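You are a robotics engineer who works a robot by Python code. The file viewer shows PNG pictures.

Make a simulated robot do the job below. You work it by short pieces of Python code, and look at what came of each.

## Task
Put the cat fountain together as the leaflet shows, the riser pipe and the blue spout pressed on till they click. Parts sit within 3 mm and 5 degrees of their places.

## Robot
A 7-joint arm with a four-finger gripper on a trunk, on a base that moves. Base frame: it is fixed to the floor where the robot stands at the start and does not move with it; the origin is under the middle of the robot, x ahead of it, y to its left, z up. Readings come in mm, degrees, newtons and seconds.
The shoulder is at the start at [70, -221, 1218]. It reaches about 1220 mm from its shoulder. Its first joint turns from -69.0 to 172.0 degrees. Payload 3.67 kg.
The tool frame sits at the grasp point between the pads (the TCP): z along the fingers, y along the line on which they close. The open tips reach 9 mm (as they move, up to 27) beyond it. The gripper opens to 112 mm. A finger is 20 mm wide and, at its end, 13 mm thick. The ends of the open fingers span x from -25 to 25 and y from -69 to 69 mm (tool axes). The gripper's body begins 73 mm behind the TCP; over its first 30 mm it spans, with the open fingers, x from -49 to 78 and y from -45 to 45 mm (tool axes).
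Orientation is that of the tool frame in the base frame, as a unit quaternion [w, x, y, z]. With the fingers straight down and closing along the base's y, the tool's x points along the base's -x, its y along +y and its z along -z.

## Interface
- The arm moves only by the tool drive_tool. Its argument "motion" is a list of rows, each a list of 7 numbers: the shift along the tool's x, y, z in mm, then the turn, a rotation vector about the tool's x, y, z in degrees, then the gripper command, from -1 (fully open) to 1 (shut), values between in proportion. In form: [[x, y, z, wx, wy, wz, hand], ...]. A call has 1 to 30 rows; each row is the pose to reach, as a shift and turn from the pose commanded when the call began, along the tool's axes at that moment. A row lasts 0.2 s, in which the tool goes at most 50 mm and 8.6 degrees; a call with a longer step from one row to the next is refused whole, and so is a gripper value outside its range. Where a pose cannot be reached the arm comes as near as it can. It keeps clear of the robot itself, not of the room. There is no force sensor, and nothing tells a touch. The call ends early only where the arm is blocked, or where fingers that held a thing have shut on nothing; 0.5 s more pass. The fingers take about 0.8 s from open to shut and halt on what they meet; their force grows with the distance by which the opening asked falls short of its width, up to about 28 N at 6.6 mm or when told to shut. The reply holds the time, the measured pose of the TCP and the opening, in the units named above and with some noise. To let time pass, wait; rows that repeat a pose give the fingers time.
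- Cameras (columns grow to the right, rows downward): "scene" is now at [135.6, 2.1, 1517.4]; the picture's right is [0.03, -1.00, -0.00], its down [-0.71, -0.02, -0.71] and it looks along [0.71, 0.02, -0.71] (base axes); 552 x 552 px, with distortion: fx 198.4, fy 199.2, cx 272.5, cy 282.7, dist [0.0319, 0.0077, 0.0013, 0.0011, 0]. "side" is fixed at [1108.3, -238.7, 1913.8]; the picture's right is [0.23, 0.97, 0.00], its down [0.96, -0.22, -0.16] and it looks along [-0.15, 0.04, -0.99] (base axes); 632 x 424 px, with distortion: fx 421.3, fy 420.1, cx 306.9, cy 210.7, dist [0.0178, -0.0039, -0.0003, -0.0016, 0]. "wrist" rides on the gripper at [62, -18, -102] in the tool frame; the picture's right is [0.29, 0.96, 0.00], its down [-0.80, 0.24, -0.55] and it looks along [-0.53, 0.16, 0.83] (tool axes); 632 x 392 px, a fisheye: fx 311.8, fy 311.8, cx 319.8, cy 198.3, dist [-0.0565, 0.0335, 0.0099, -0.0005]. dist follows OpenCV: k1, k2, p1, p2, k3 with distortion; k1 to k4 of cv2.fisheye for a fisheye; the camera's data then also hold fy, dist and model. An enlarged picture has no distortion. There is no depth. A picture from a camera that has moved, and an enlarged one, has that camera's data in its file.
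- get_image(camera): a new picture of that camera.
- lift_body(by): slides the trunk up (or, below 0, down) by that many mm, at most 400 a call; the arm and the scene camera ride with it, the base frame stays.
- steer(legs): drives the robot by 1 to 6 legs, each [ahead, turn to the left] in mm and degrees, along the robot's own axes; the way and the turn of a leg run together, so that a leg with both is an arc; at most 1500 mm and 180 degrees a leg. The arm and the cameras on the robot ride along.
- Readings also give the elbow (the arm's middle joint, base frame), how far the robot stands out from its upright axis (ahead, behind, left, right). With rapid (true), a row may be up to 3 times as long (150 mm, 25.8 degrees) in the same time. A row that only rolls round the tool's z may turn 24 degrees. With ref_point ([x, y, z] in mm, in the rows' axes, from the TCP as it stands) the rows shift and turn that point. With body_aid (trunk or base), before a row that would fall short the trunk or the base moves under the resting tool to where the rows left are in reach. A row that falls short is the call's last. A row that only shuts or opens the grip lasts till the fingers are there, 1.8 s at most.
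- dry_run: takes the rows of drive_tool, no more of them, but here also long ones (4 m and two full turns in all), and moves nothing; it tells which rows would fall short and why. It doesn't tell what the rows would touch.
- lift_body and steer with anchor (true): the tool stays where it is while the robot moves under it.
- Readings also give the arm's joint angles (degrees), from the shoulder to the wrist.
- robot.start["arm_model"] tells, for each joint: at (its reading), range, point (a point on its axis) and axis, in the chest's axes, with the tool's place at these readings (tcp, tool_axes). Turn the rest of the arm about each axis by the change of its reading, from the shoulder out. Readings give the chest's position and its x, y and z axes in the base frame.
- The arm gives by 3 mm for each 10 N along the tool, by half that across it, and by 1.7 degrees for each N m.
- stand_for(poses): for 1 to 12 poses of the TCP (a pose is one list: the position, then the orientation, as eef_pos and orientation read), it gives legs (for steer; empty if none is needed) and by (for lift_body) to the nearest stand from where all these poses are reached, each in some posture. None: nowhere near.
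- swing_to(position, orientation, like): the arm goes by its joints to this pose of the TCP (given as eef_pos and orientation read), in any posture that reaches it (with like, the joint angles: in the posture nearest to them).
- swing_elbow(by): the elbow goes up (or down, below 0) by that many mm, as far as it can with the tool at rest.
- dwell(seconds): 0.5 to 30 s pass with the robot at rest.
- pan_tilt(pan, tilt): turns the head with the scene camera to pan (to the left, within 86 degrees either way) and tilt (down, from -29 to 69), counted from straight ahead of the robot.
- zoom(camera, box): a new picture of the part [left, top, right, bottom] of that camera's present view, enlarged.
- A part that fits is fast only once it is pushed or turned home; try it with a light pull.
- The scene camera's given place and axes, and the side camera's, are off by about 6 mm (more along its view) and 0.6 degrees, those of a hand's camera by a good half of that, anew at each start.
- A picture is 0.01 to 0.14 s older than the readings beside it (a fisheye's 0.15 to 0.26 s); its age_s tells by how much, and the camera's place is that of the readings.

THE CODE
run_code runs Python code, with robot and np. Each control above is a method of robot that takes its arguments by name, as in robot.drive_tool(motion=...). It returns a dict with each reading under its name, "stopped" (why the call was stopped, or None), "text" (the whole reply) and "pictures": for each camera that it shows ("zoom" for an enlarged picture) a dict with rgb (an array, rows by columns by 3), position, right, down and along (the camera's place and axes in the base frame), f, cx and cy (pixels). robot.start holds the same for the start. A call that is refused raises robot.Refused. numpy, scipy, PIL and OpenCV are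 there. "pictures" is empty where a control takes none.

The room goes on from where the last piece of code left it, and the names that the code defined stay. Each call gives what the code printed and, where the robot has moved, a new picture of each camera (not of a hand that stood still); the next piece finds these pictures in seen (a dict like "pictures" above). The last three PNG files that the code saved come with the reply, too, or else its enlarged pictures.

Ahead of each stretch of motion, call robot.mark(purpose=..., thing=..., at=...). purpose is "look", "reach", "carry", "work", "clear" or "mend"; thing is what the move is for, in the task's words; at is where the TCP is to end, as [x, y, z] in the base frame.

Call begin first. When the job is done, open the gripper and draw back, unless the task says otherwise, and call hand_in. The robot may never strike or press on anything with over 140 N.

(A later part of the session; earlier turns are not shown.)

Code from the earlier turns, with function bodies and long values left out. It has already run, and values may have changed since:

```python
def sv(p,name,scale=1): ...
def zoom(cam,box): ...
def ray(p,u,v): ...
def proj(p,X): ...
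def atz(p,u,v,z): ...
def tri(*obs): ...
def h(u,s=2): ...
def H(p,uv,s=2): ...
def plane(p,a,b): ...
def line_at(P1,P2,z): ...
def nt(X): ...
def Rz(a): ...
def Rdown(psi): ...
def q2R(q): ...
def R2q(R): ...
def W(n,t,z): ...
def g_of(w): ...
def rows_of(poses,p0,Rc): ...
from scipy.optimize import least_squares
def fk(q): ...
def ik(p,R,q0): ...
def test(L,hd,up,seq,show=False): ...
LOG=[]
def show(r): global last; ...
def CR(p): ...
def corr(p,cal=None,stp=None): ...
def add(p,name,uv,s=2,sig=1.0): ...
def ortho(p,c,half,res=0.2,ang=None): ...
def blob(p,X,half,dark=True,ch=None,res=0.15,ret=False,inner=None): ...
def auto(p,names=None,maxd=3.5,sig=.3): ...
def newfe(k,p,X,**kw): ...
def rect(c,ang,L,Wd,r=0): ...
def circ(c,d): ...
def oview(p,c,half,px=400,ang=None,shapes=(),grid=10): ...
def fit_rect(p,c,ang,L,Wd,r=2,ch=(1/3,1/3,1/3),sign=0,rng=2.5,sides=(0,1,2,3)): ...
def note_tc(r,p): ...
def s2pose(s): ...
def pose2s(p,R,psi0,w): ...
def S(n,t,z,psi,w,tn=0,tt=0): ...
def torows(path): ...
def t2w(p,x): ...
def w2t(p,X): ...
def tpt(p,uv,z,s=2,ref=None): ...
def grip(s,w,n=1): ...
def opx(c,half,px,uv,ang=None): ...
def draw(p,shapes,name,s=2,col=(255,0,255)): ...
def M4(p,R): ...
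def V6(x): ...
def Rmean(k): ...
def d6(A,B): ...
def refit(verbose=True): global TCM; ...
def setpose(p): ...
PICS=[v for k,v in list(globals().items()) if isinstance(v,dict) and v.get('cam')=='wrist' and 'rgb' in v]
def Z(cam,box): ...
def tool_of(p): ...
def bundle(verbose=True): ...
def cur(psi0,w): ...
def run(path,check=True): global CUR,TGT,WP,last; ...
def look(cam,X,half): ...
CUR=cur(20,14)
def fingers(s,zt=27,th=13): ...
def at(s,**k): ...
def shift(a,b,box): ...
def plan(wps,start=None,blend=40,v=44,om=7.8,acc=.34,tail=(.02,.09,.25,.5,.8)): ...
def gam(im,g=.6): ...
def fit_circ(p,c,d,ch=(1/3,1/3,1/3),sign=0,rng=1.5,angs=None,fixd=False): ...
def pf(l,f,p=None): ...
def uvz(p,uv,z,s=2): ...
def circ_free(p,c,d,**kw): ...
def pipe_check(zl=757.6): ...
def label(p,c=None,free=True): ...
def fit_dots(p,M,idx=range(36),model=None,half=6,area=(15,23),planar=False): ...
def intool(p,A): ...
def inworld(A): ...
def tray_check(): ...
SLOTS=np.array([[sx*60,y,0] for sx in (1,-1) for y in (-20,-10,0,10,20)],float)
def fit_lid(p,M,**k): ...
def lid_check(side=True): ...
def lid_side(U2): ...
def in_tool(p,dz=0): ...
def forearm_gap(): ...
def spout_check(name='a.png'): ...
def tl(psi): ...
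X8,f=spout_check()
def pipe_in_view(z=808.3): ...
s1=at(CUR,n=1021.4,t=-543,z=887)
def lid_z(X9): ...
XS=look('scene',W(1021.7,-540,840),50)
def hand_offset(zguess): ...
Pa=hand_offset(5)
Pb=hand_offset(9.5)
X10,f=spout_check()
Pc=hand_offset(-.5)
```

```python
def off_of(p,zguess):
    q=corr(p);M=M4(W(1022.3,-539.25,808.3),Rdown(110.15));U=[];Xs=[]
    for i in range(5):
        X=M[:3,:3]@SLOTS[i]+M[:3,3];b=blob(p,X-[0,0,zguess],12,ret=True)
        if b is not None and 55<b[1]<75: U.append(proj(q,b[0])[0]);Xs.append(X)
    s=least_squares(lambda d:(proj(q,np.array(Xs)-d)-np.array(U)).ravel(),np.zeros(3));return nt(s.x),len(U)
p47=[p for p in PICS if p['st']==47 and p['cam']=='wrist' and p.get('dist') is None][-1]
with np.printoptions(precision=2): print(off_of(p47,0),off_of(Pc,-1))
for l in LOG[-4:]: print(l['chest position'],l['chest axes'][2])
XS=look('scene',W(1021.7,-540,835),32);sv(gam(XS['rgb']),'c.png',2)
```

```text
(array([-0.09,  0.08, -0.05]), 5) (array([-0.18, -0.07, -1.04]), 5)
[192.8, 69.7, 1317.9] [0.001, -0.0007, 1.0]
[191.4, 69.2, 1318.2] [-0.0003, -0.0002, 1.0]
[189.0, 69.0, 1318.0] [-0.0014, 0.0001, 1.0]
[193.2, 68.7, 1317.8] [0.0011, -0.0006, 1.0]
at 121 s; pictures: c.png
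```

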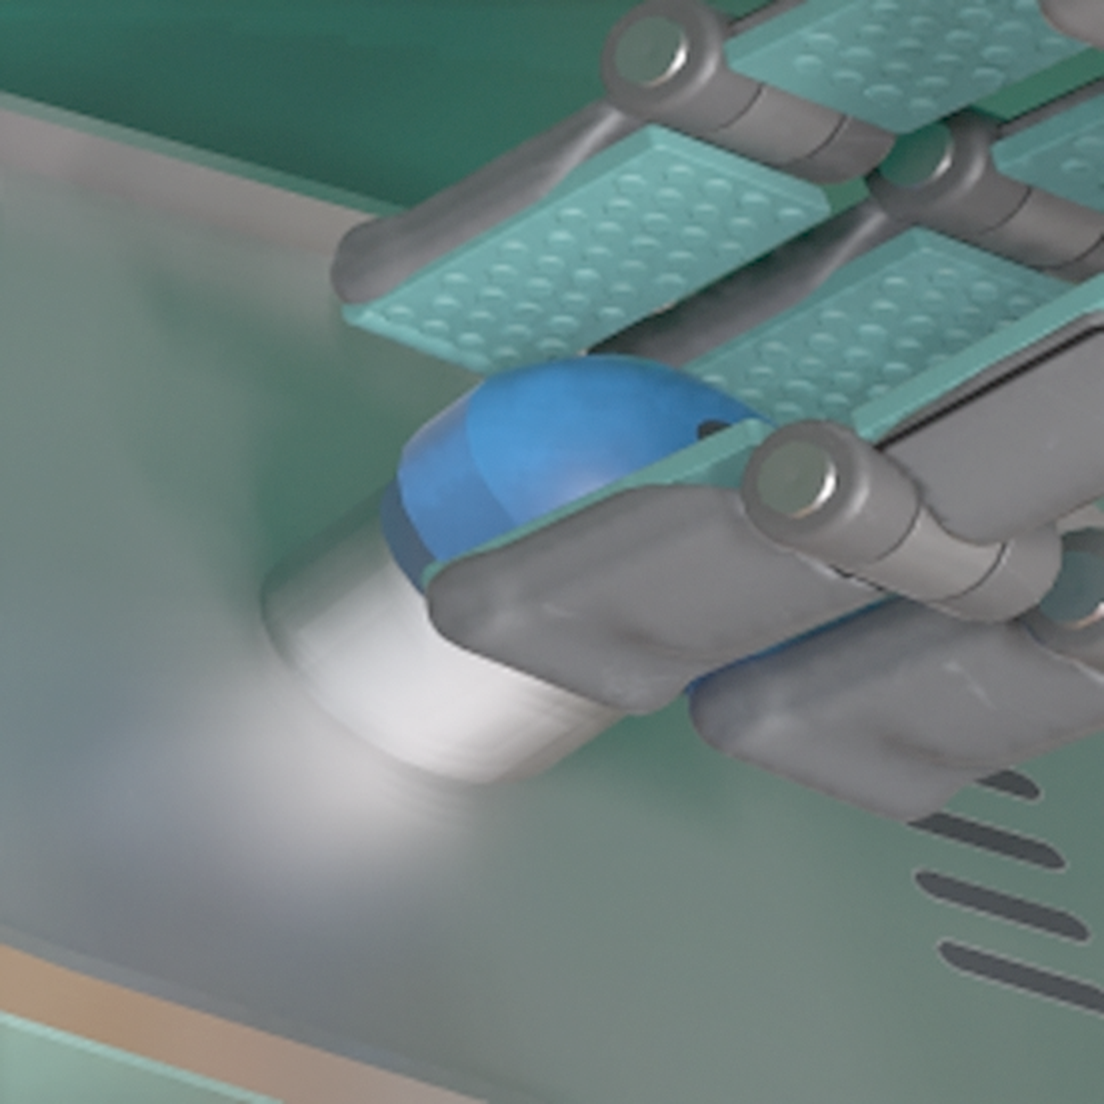

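```python
run(plan([at(CUR,z=869.0)],v=4,acc=.7,tail=(.3,.7)))
Pd=hand_offset(.5)
robot.mark(purpose='clear',thing='blue spout',at=list(W(930,-290,985)))
s=at(CUR,w=62)
run([s]+plan([at(s,z=945,w=70),at(s,n=1000,t=-420,z=975,w=100),at(s,n=930,t=-290,z=985,w=112)],start=s,blend=[35,60,0],v=38,acc=.34))
FS=Z('side',[280,245,392,330]);sv(FS,'a.png',2)
FC=look('scene',W(1021,-540,800),125);sv(FC,'b.png',2)
pf('spout side',fit_circ(FS,W(1021.5,-540.7,864.5),7,ch=(0,0,1),sign=1));pf('lid rim',fit_rect(FS,W(1021.6,-540.5,816.7),20.25,140,180,r=36,ch=(0,0,1),sign=-1))
s_now=robot.get_image(camera='side')['pictures']['side']
sv(np.vstack([robot.start['pictures']['side']['rgb'],s_now['rgb']]),'c.png',1.5)
```

```text
st 51 rows 2 stopped None t 122.0 w 36.0 cmd [1021.4 -543.   869.   110.2    9.    -0.    26. ] 
 eef-cmd [ 0.1   0.5   0.2  -0.16  0.24  0.24] cam-cmd [ 0.07 -0.84 -0.56 -0.11  0.03  0.09]
 q [114.1, 35.4, -35.6, 79.8, -137.6, 43.7, 29.7] elbow [ 823.2 -339.9 1457.8] chest z 1317.8
offset [0.15 0.04 0.82] 5 by rim width 0.59 chest [192.7, 68.9, 1317.8] [0.0007, -0.0005, 1.0]
st 52 rows 15 stopped None t 126.0 w 109.7 cmd [ 930.  -290.   985.   110.2    9.    -0.   112. ] 
 eef-cmd [-0.7   0.59 -0.7  -0.12  0.03 -0.26] cam-cmd [ 0.37 -0.25 -1.19 -0.11 -0.08 -0.27]
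 q [132.9, 15.0, -31.4, 113.5, -131.1, 30.0, 33.0] elbow [ 763.  -186.7 1635.5] chest z 1316.5
spout side [1021.49 -540.61  864.5 ] 6.82 0.04 
lid rim [1022.2 -540.3  816.7] 20.14 140.44 180.31 0.04
at 126 s; pictures: scene, wrist, side, a.png, b.png, c.png
```

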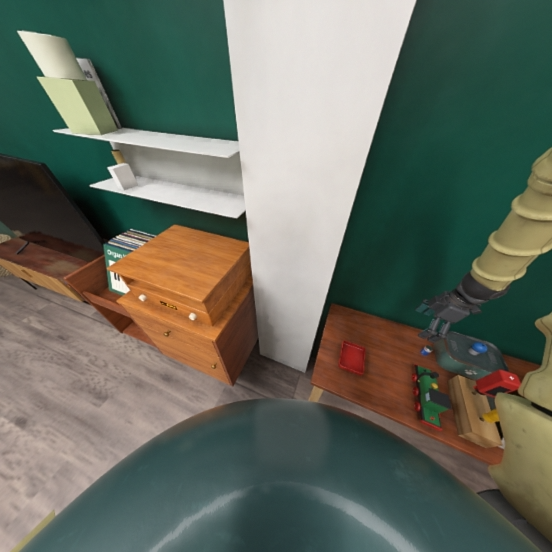

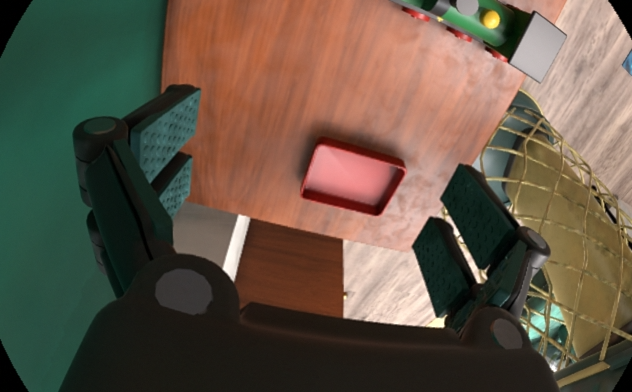

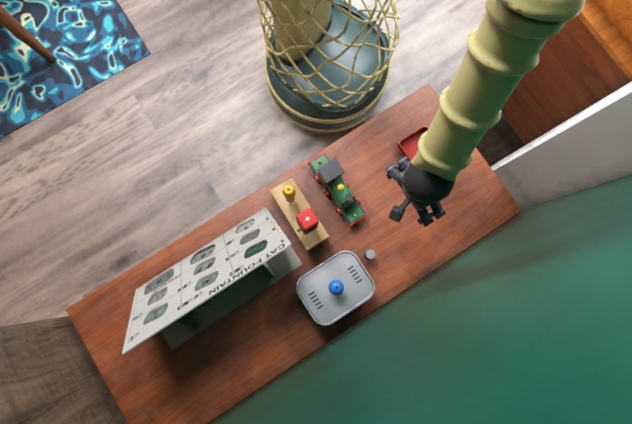

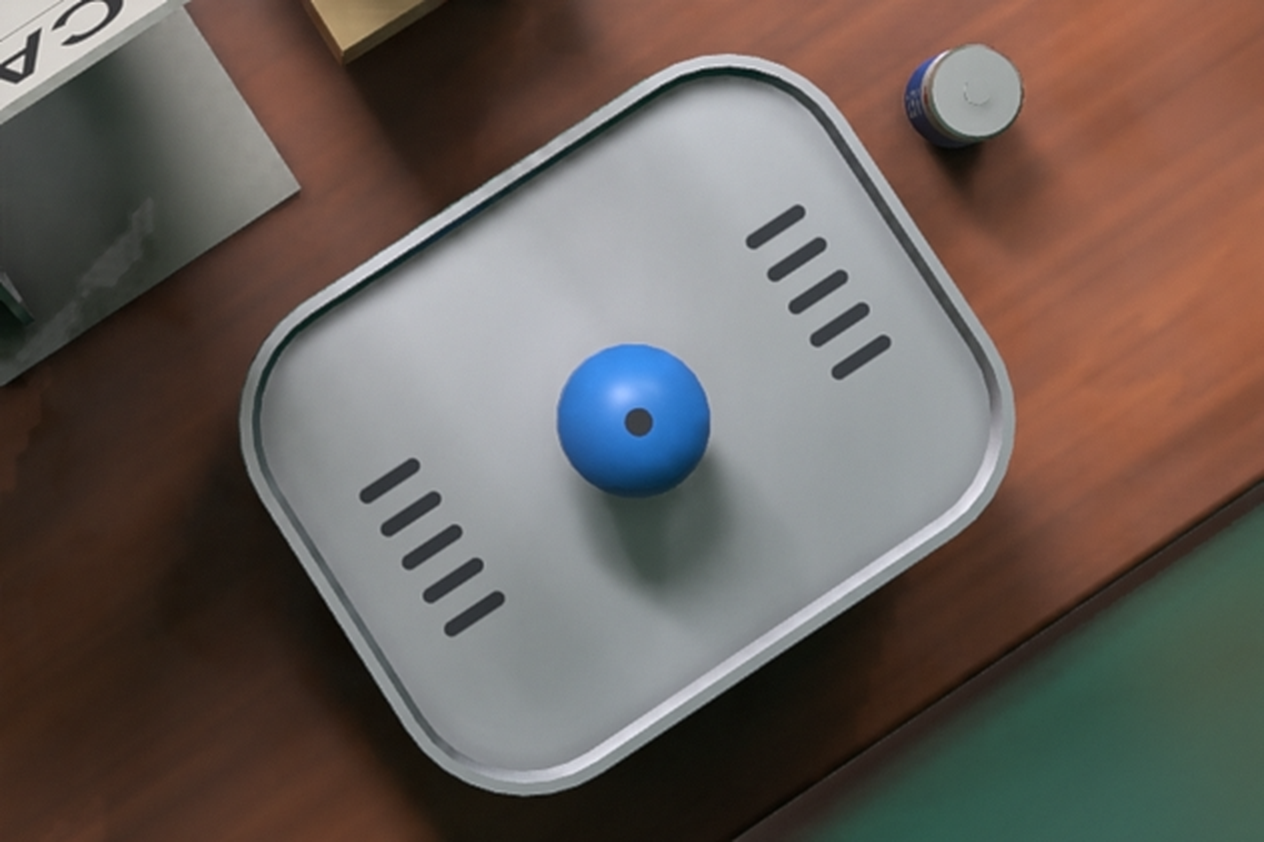

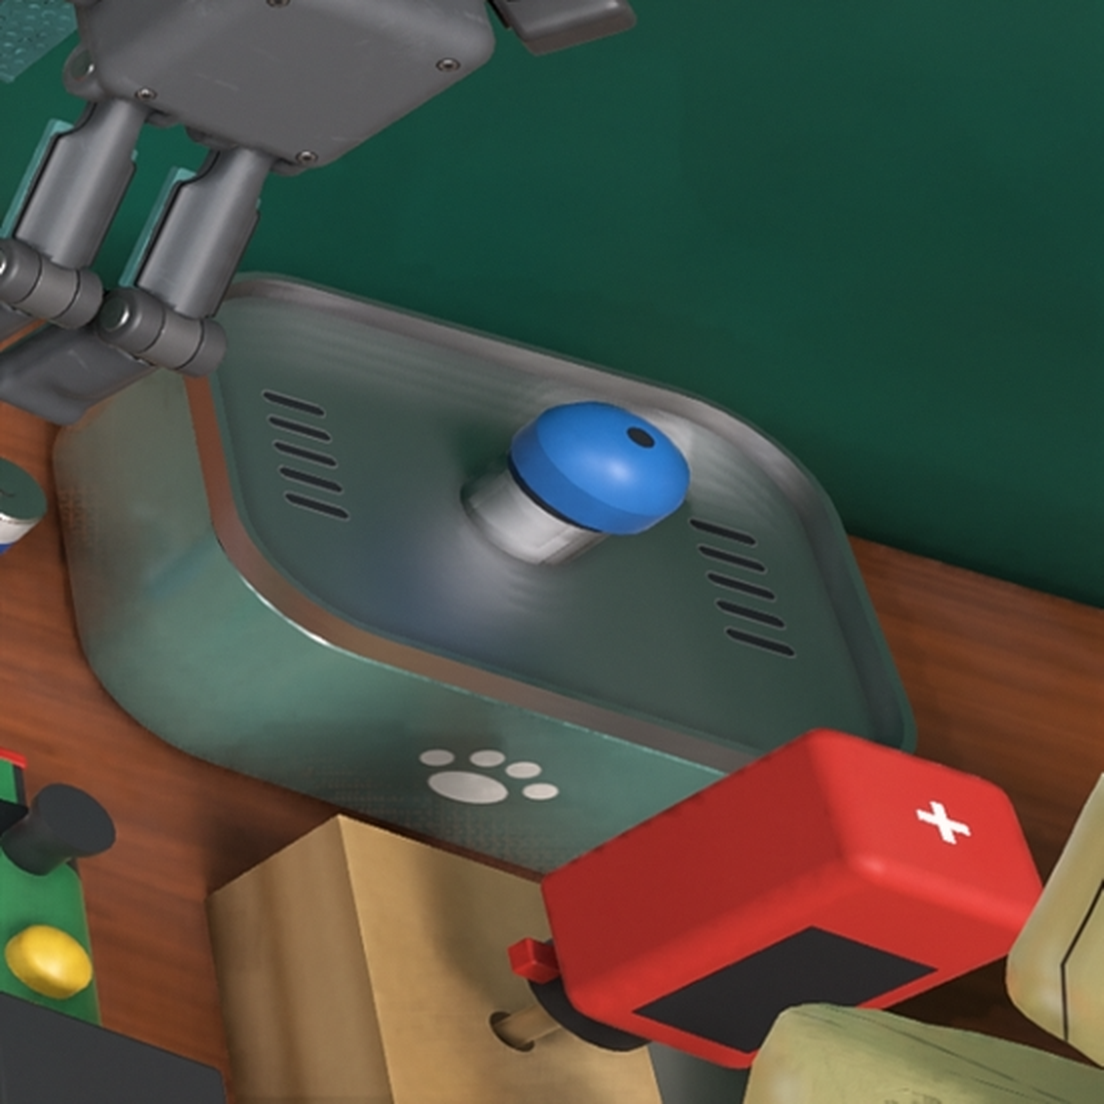

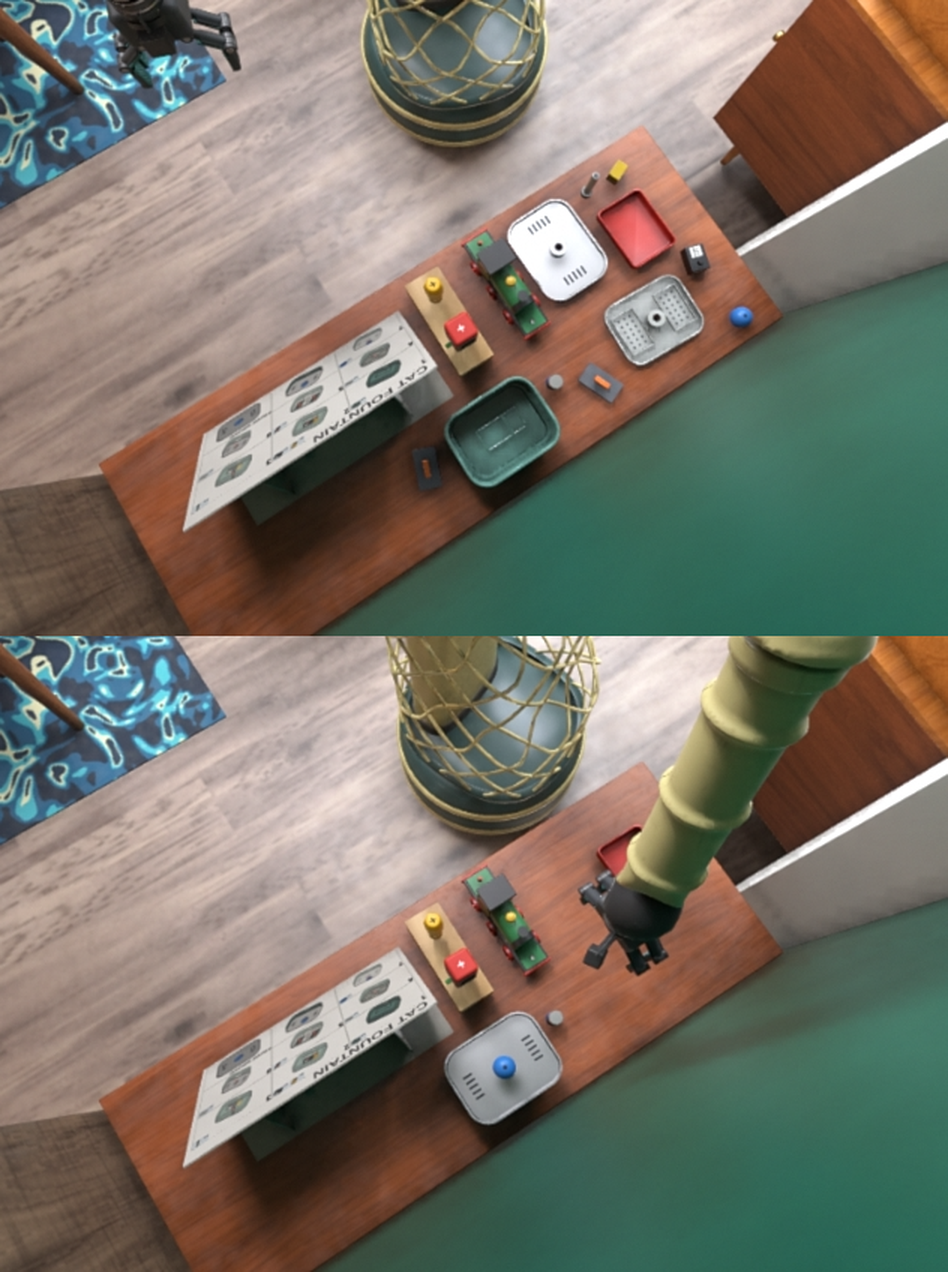

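Request:
hand_in()

```text
Handed in.
```

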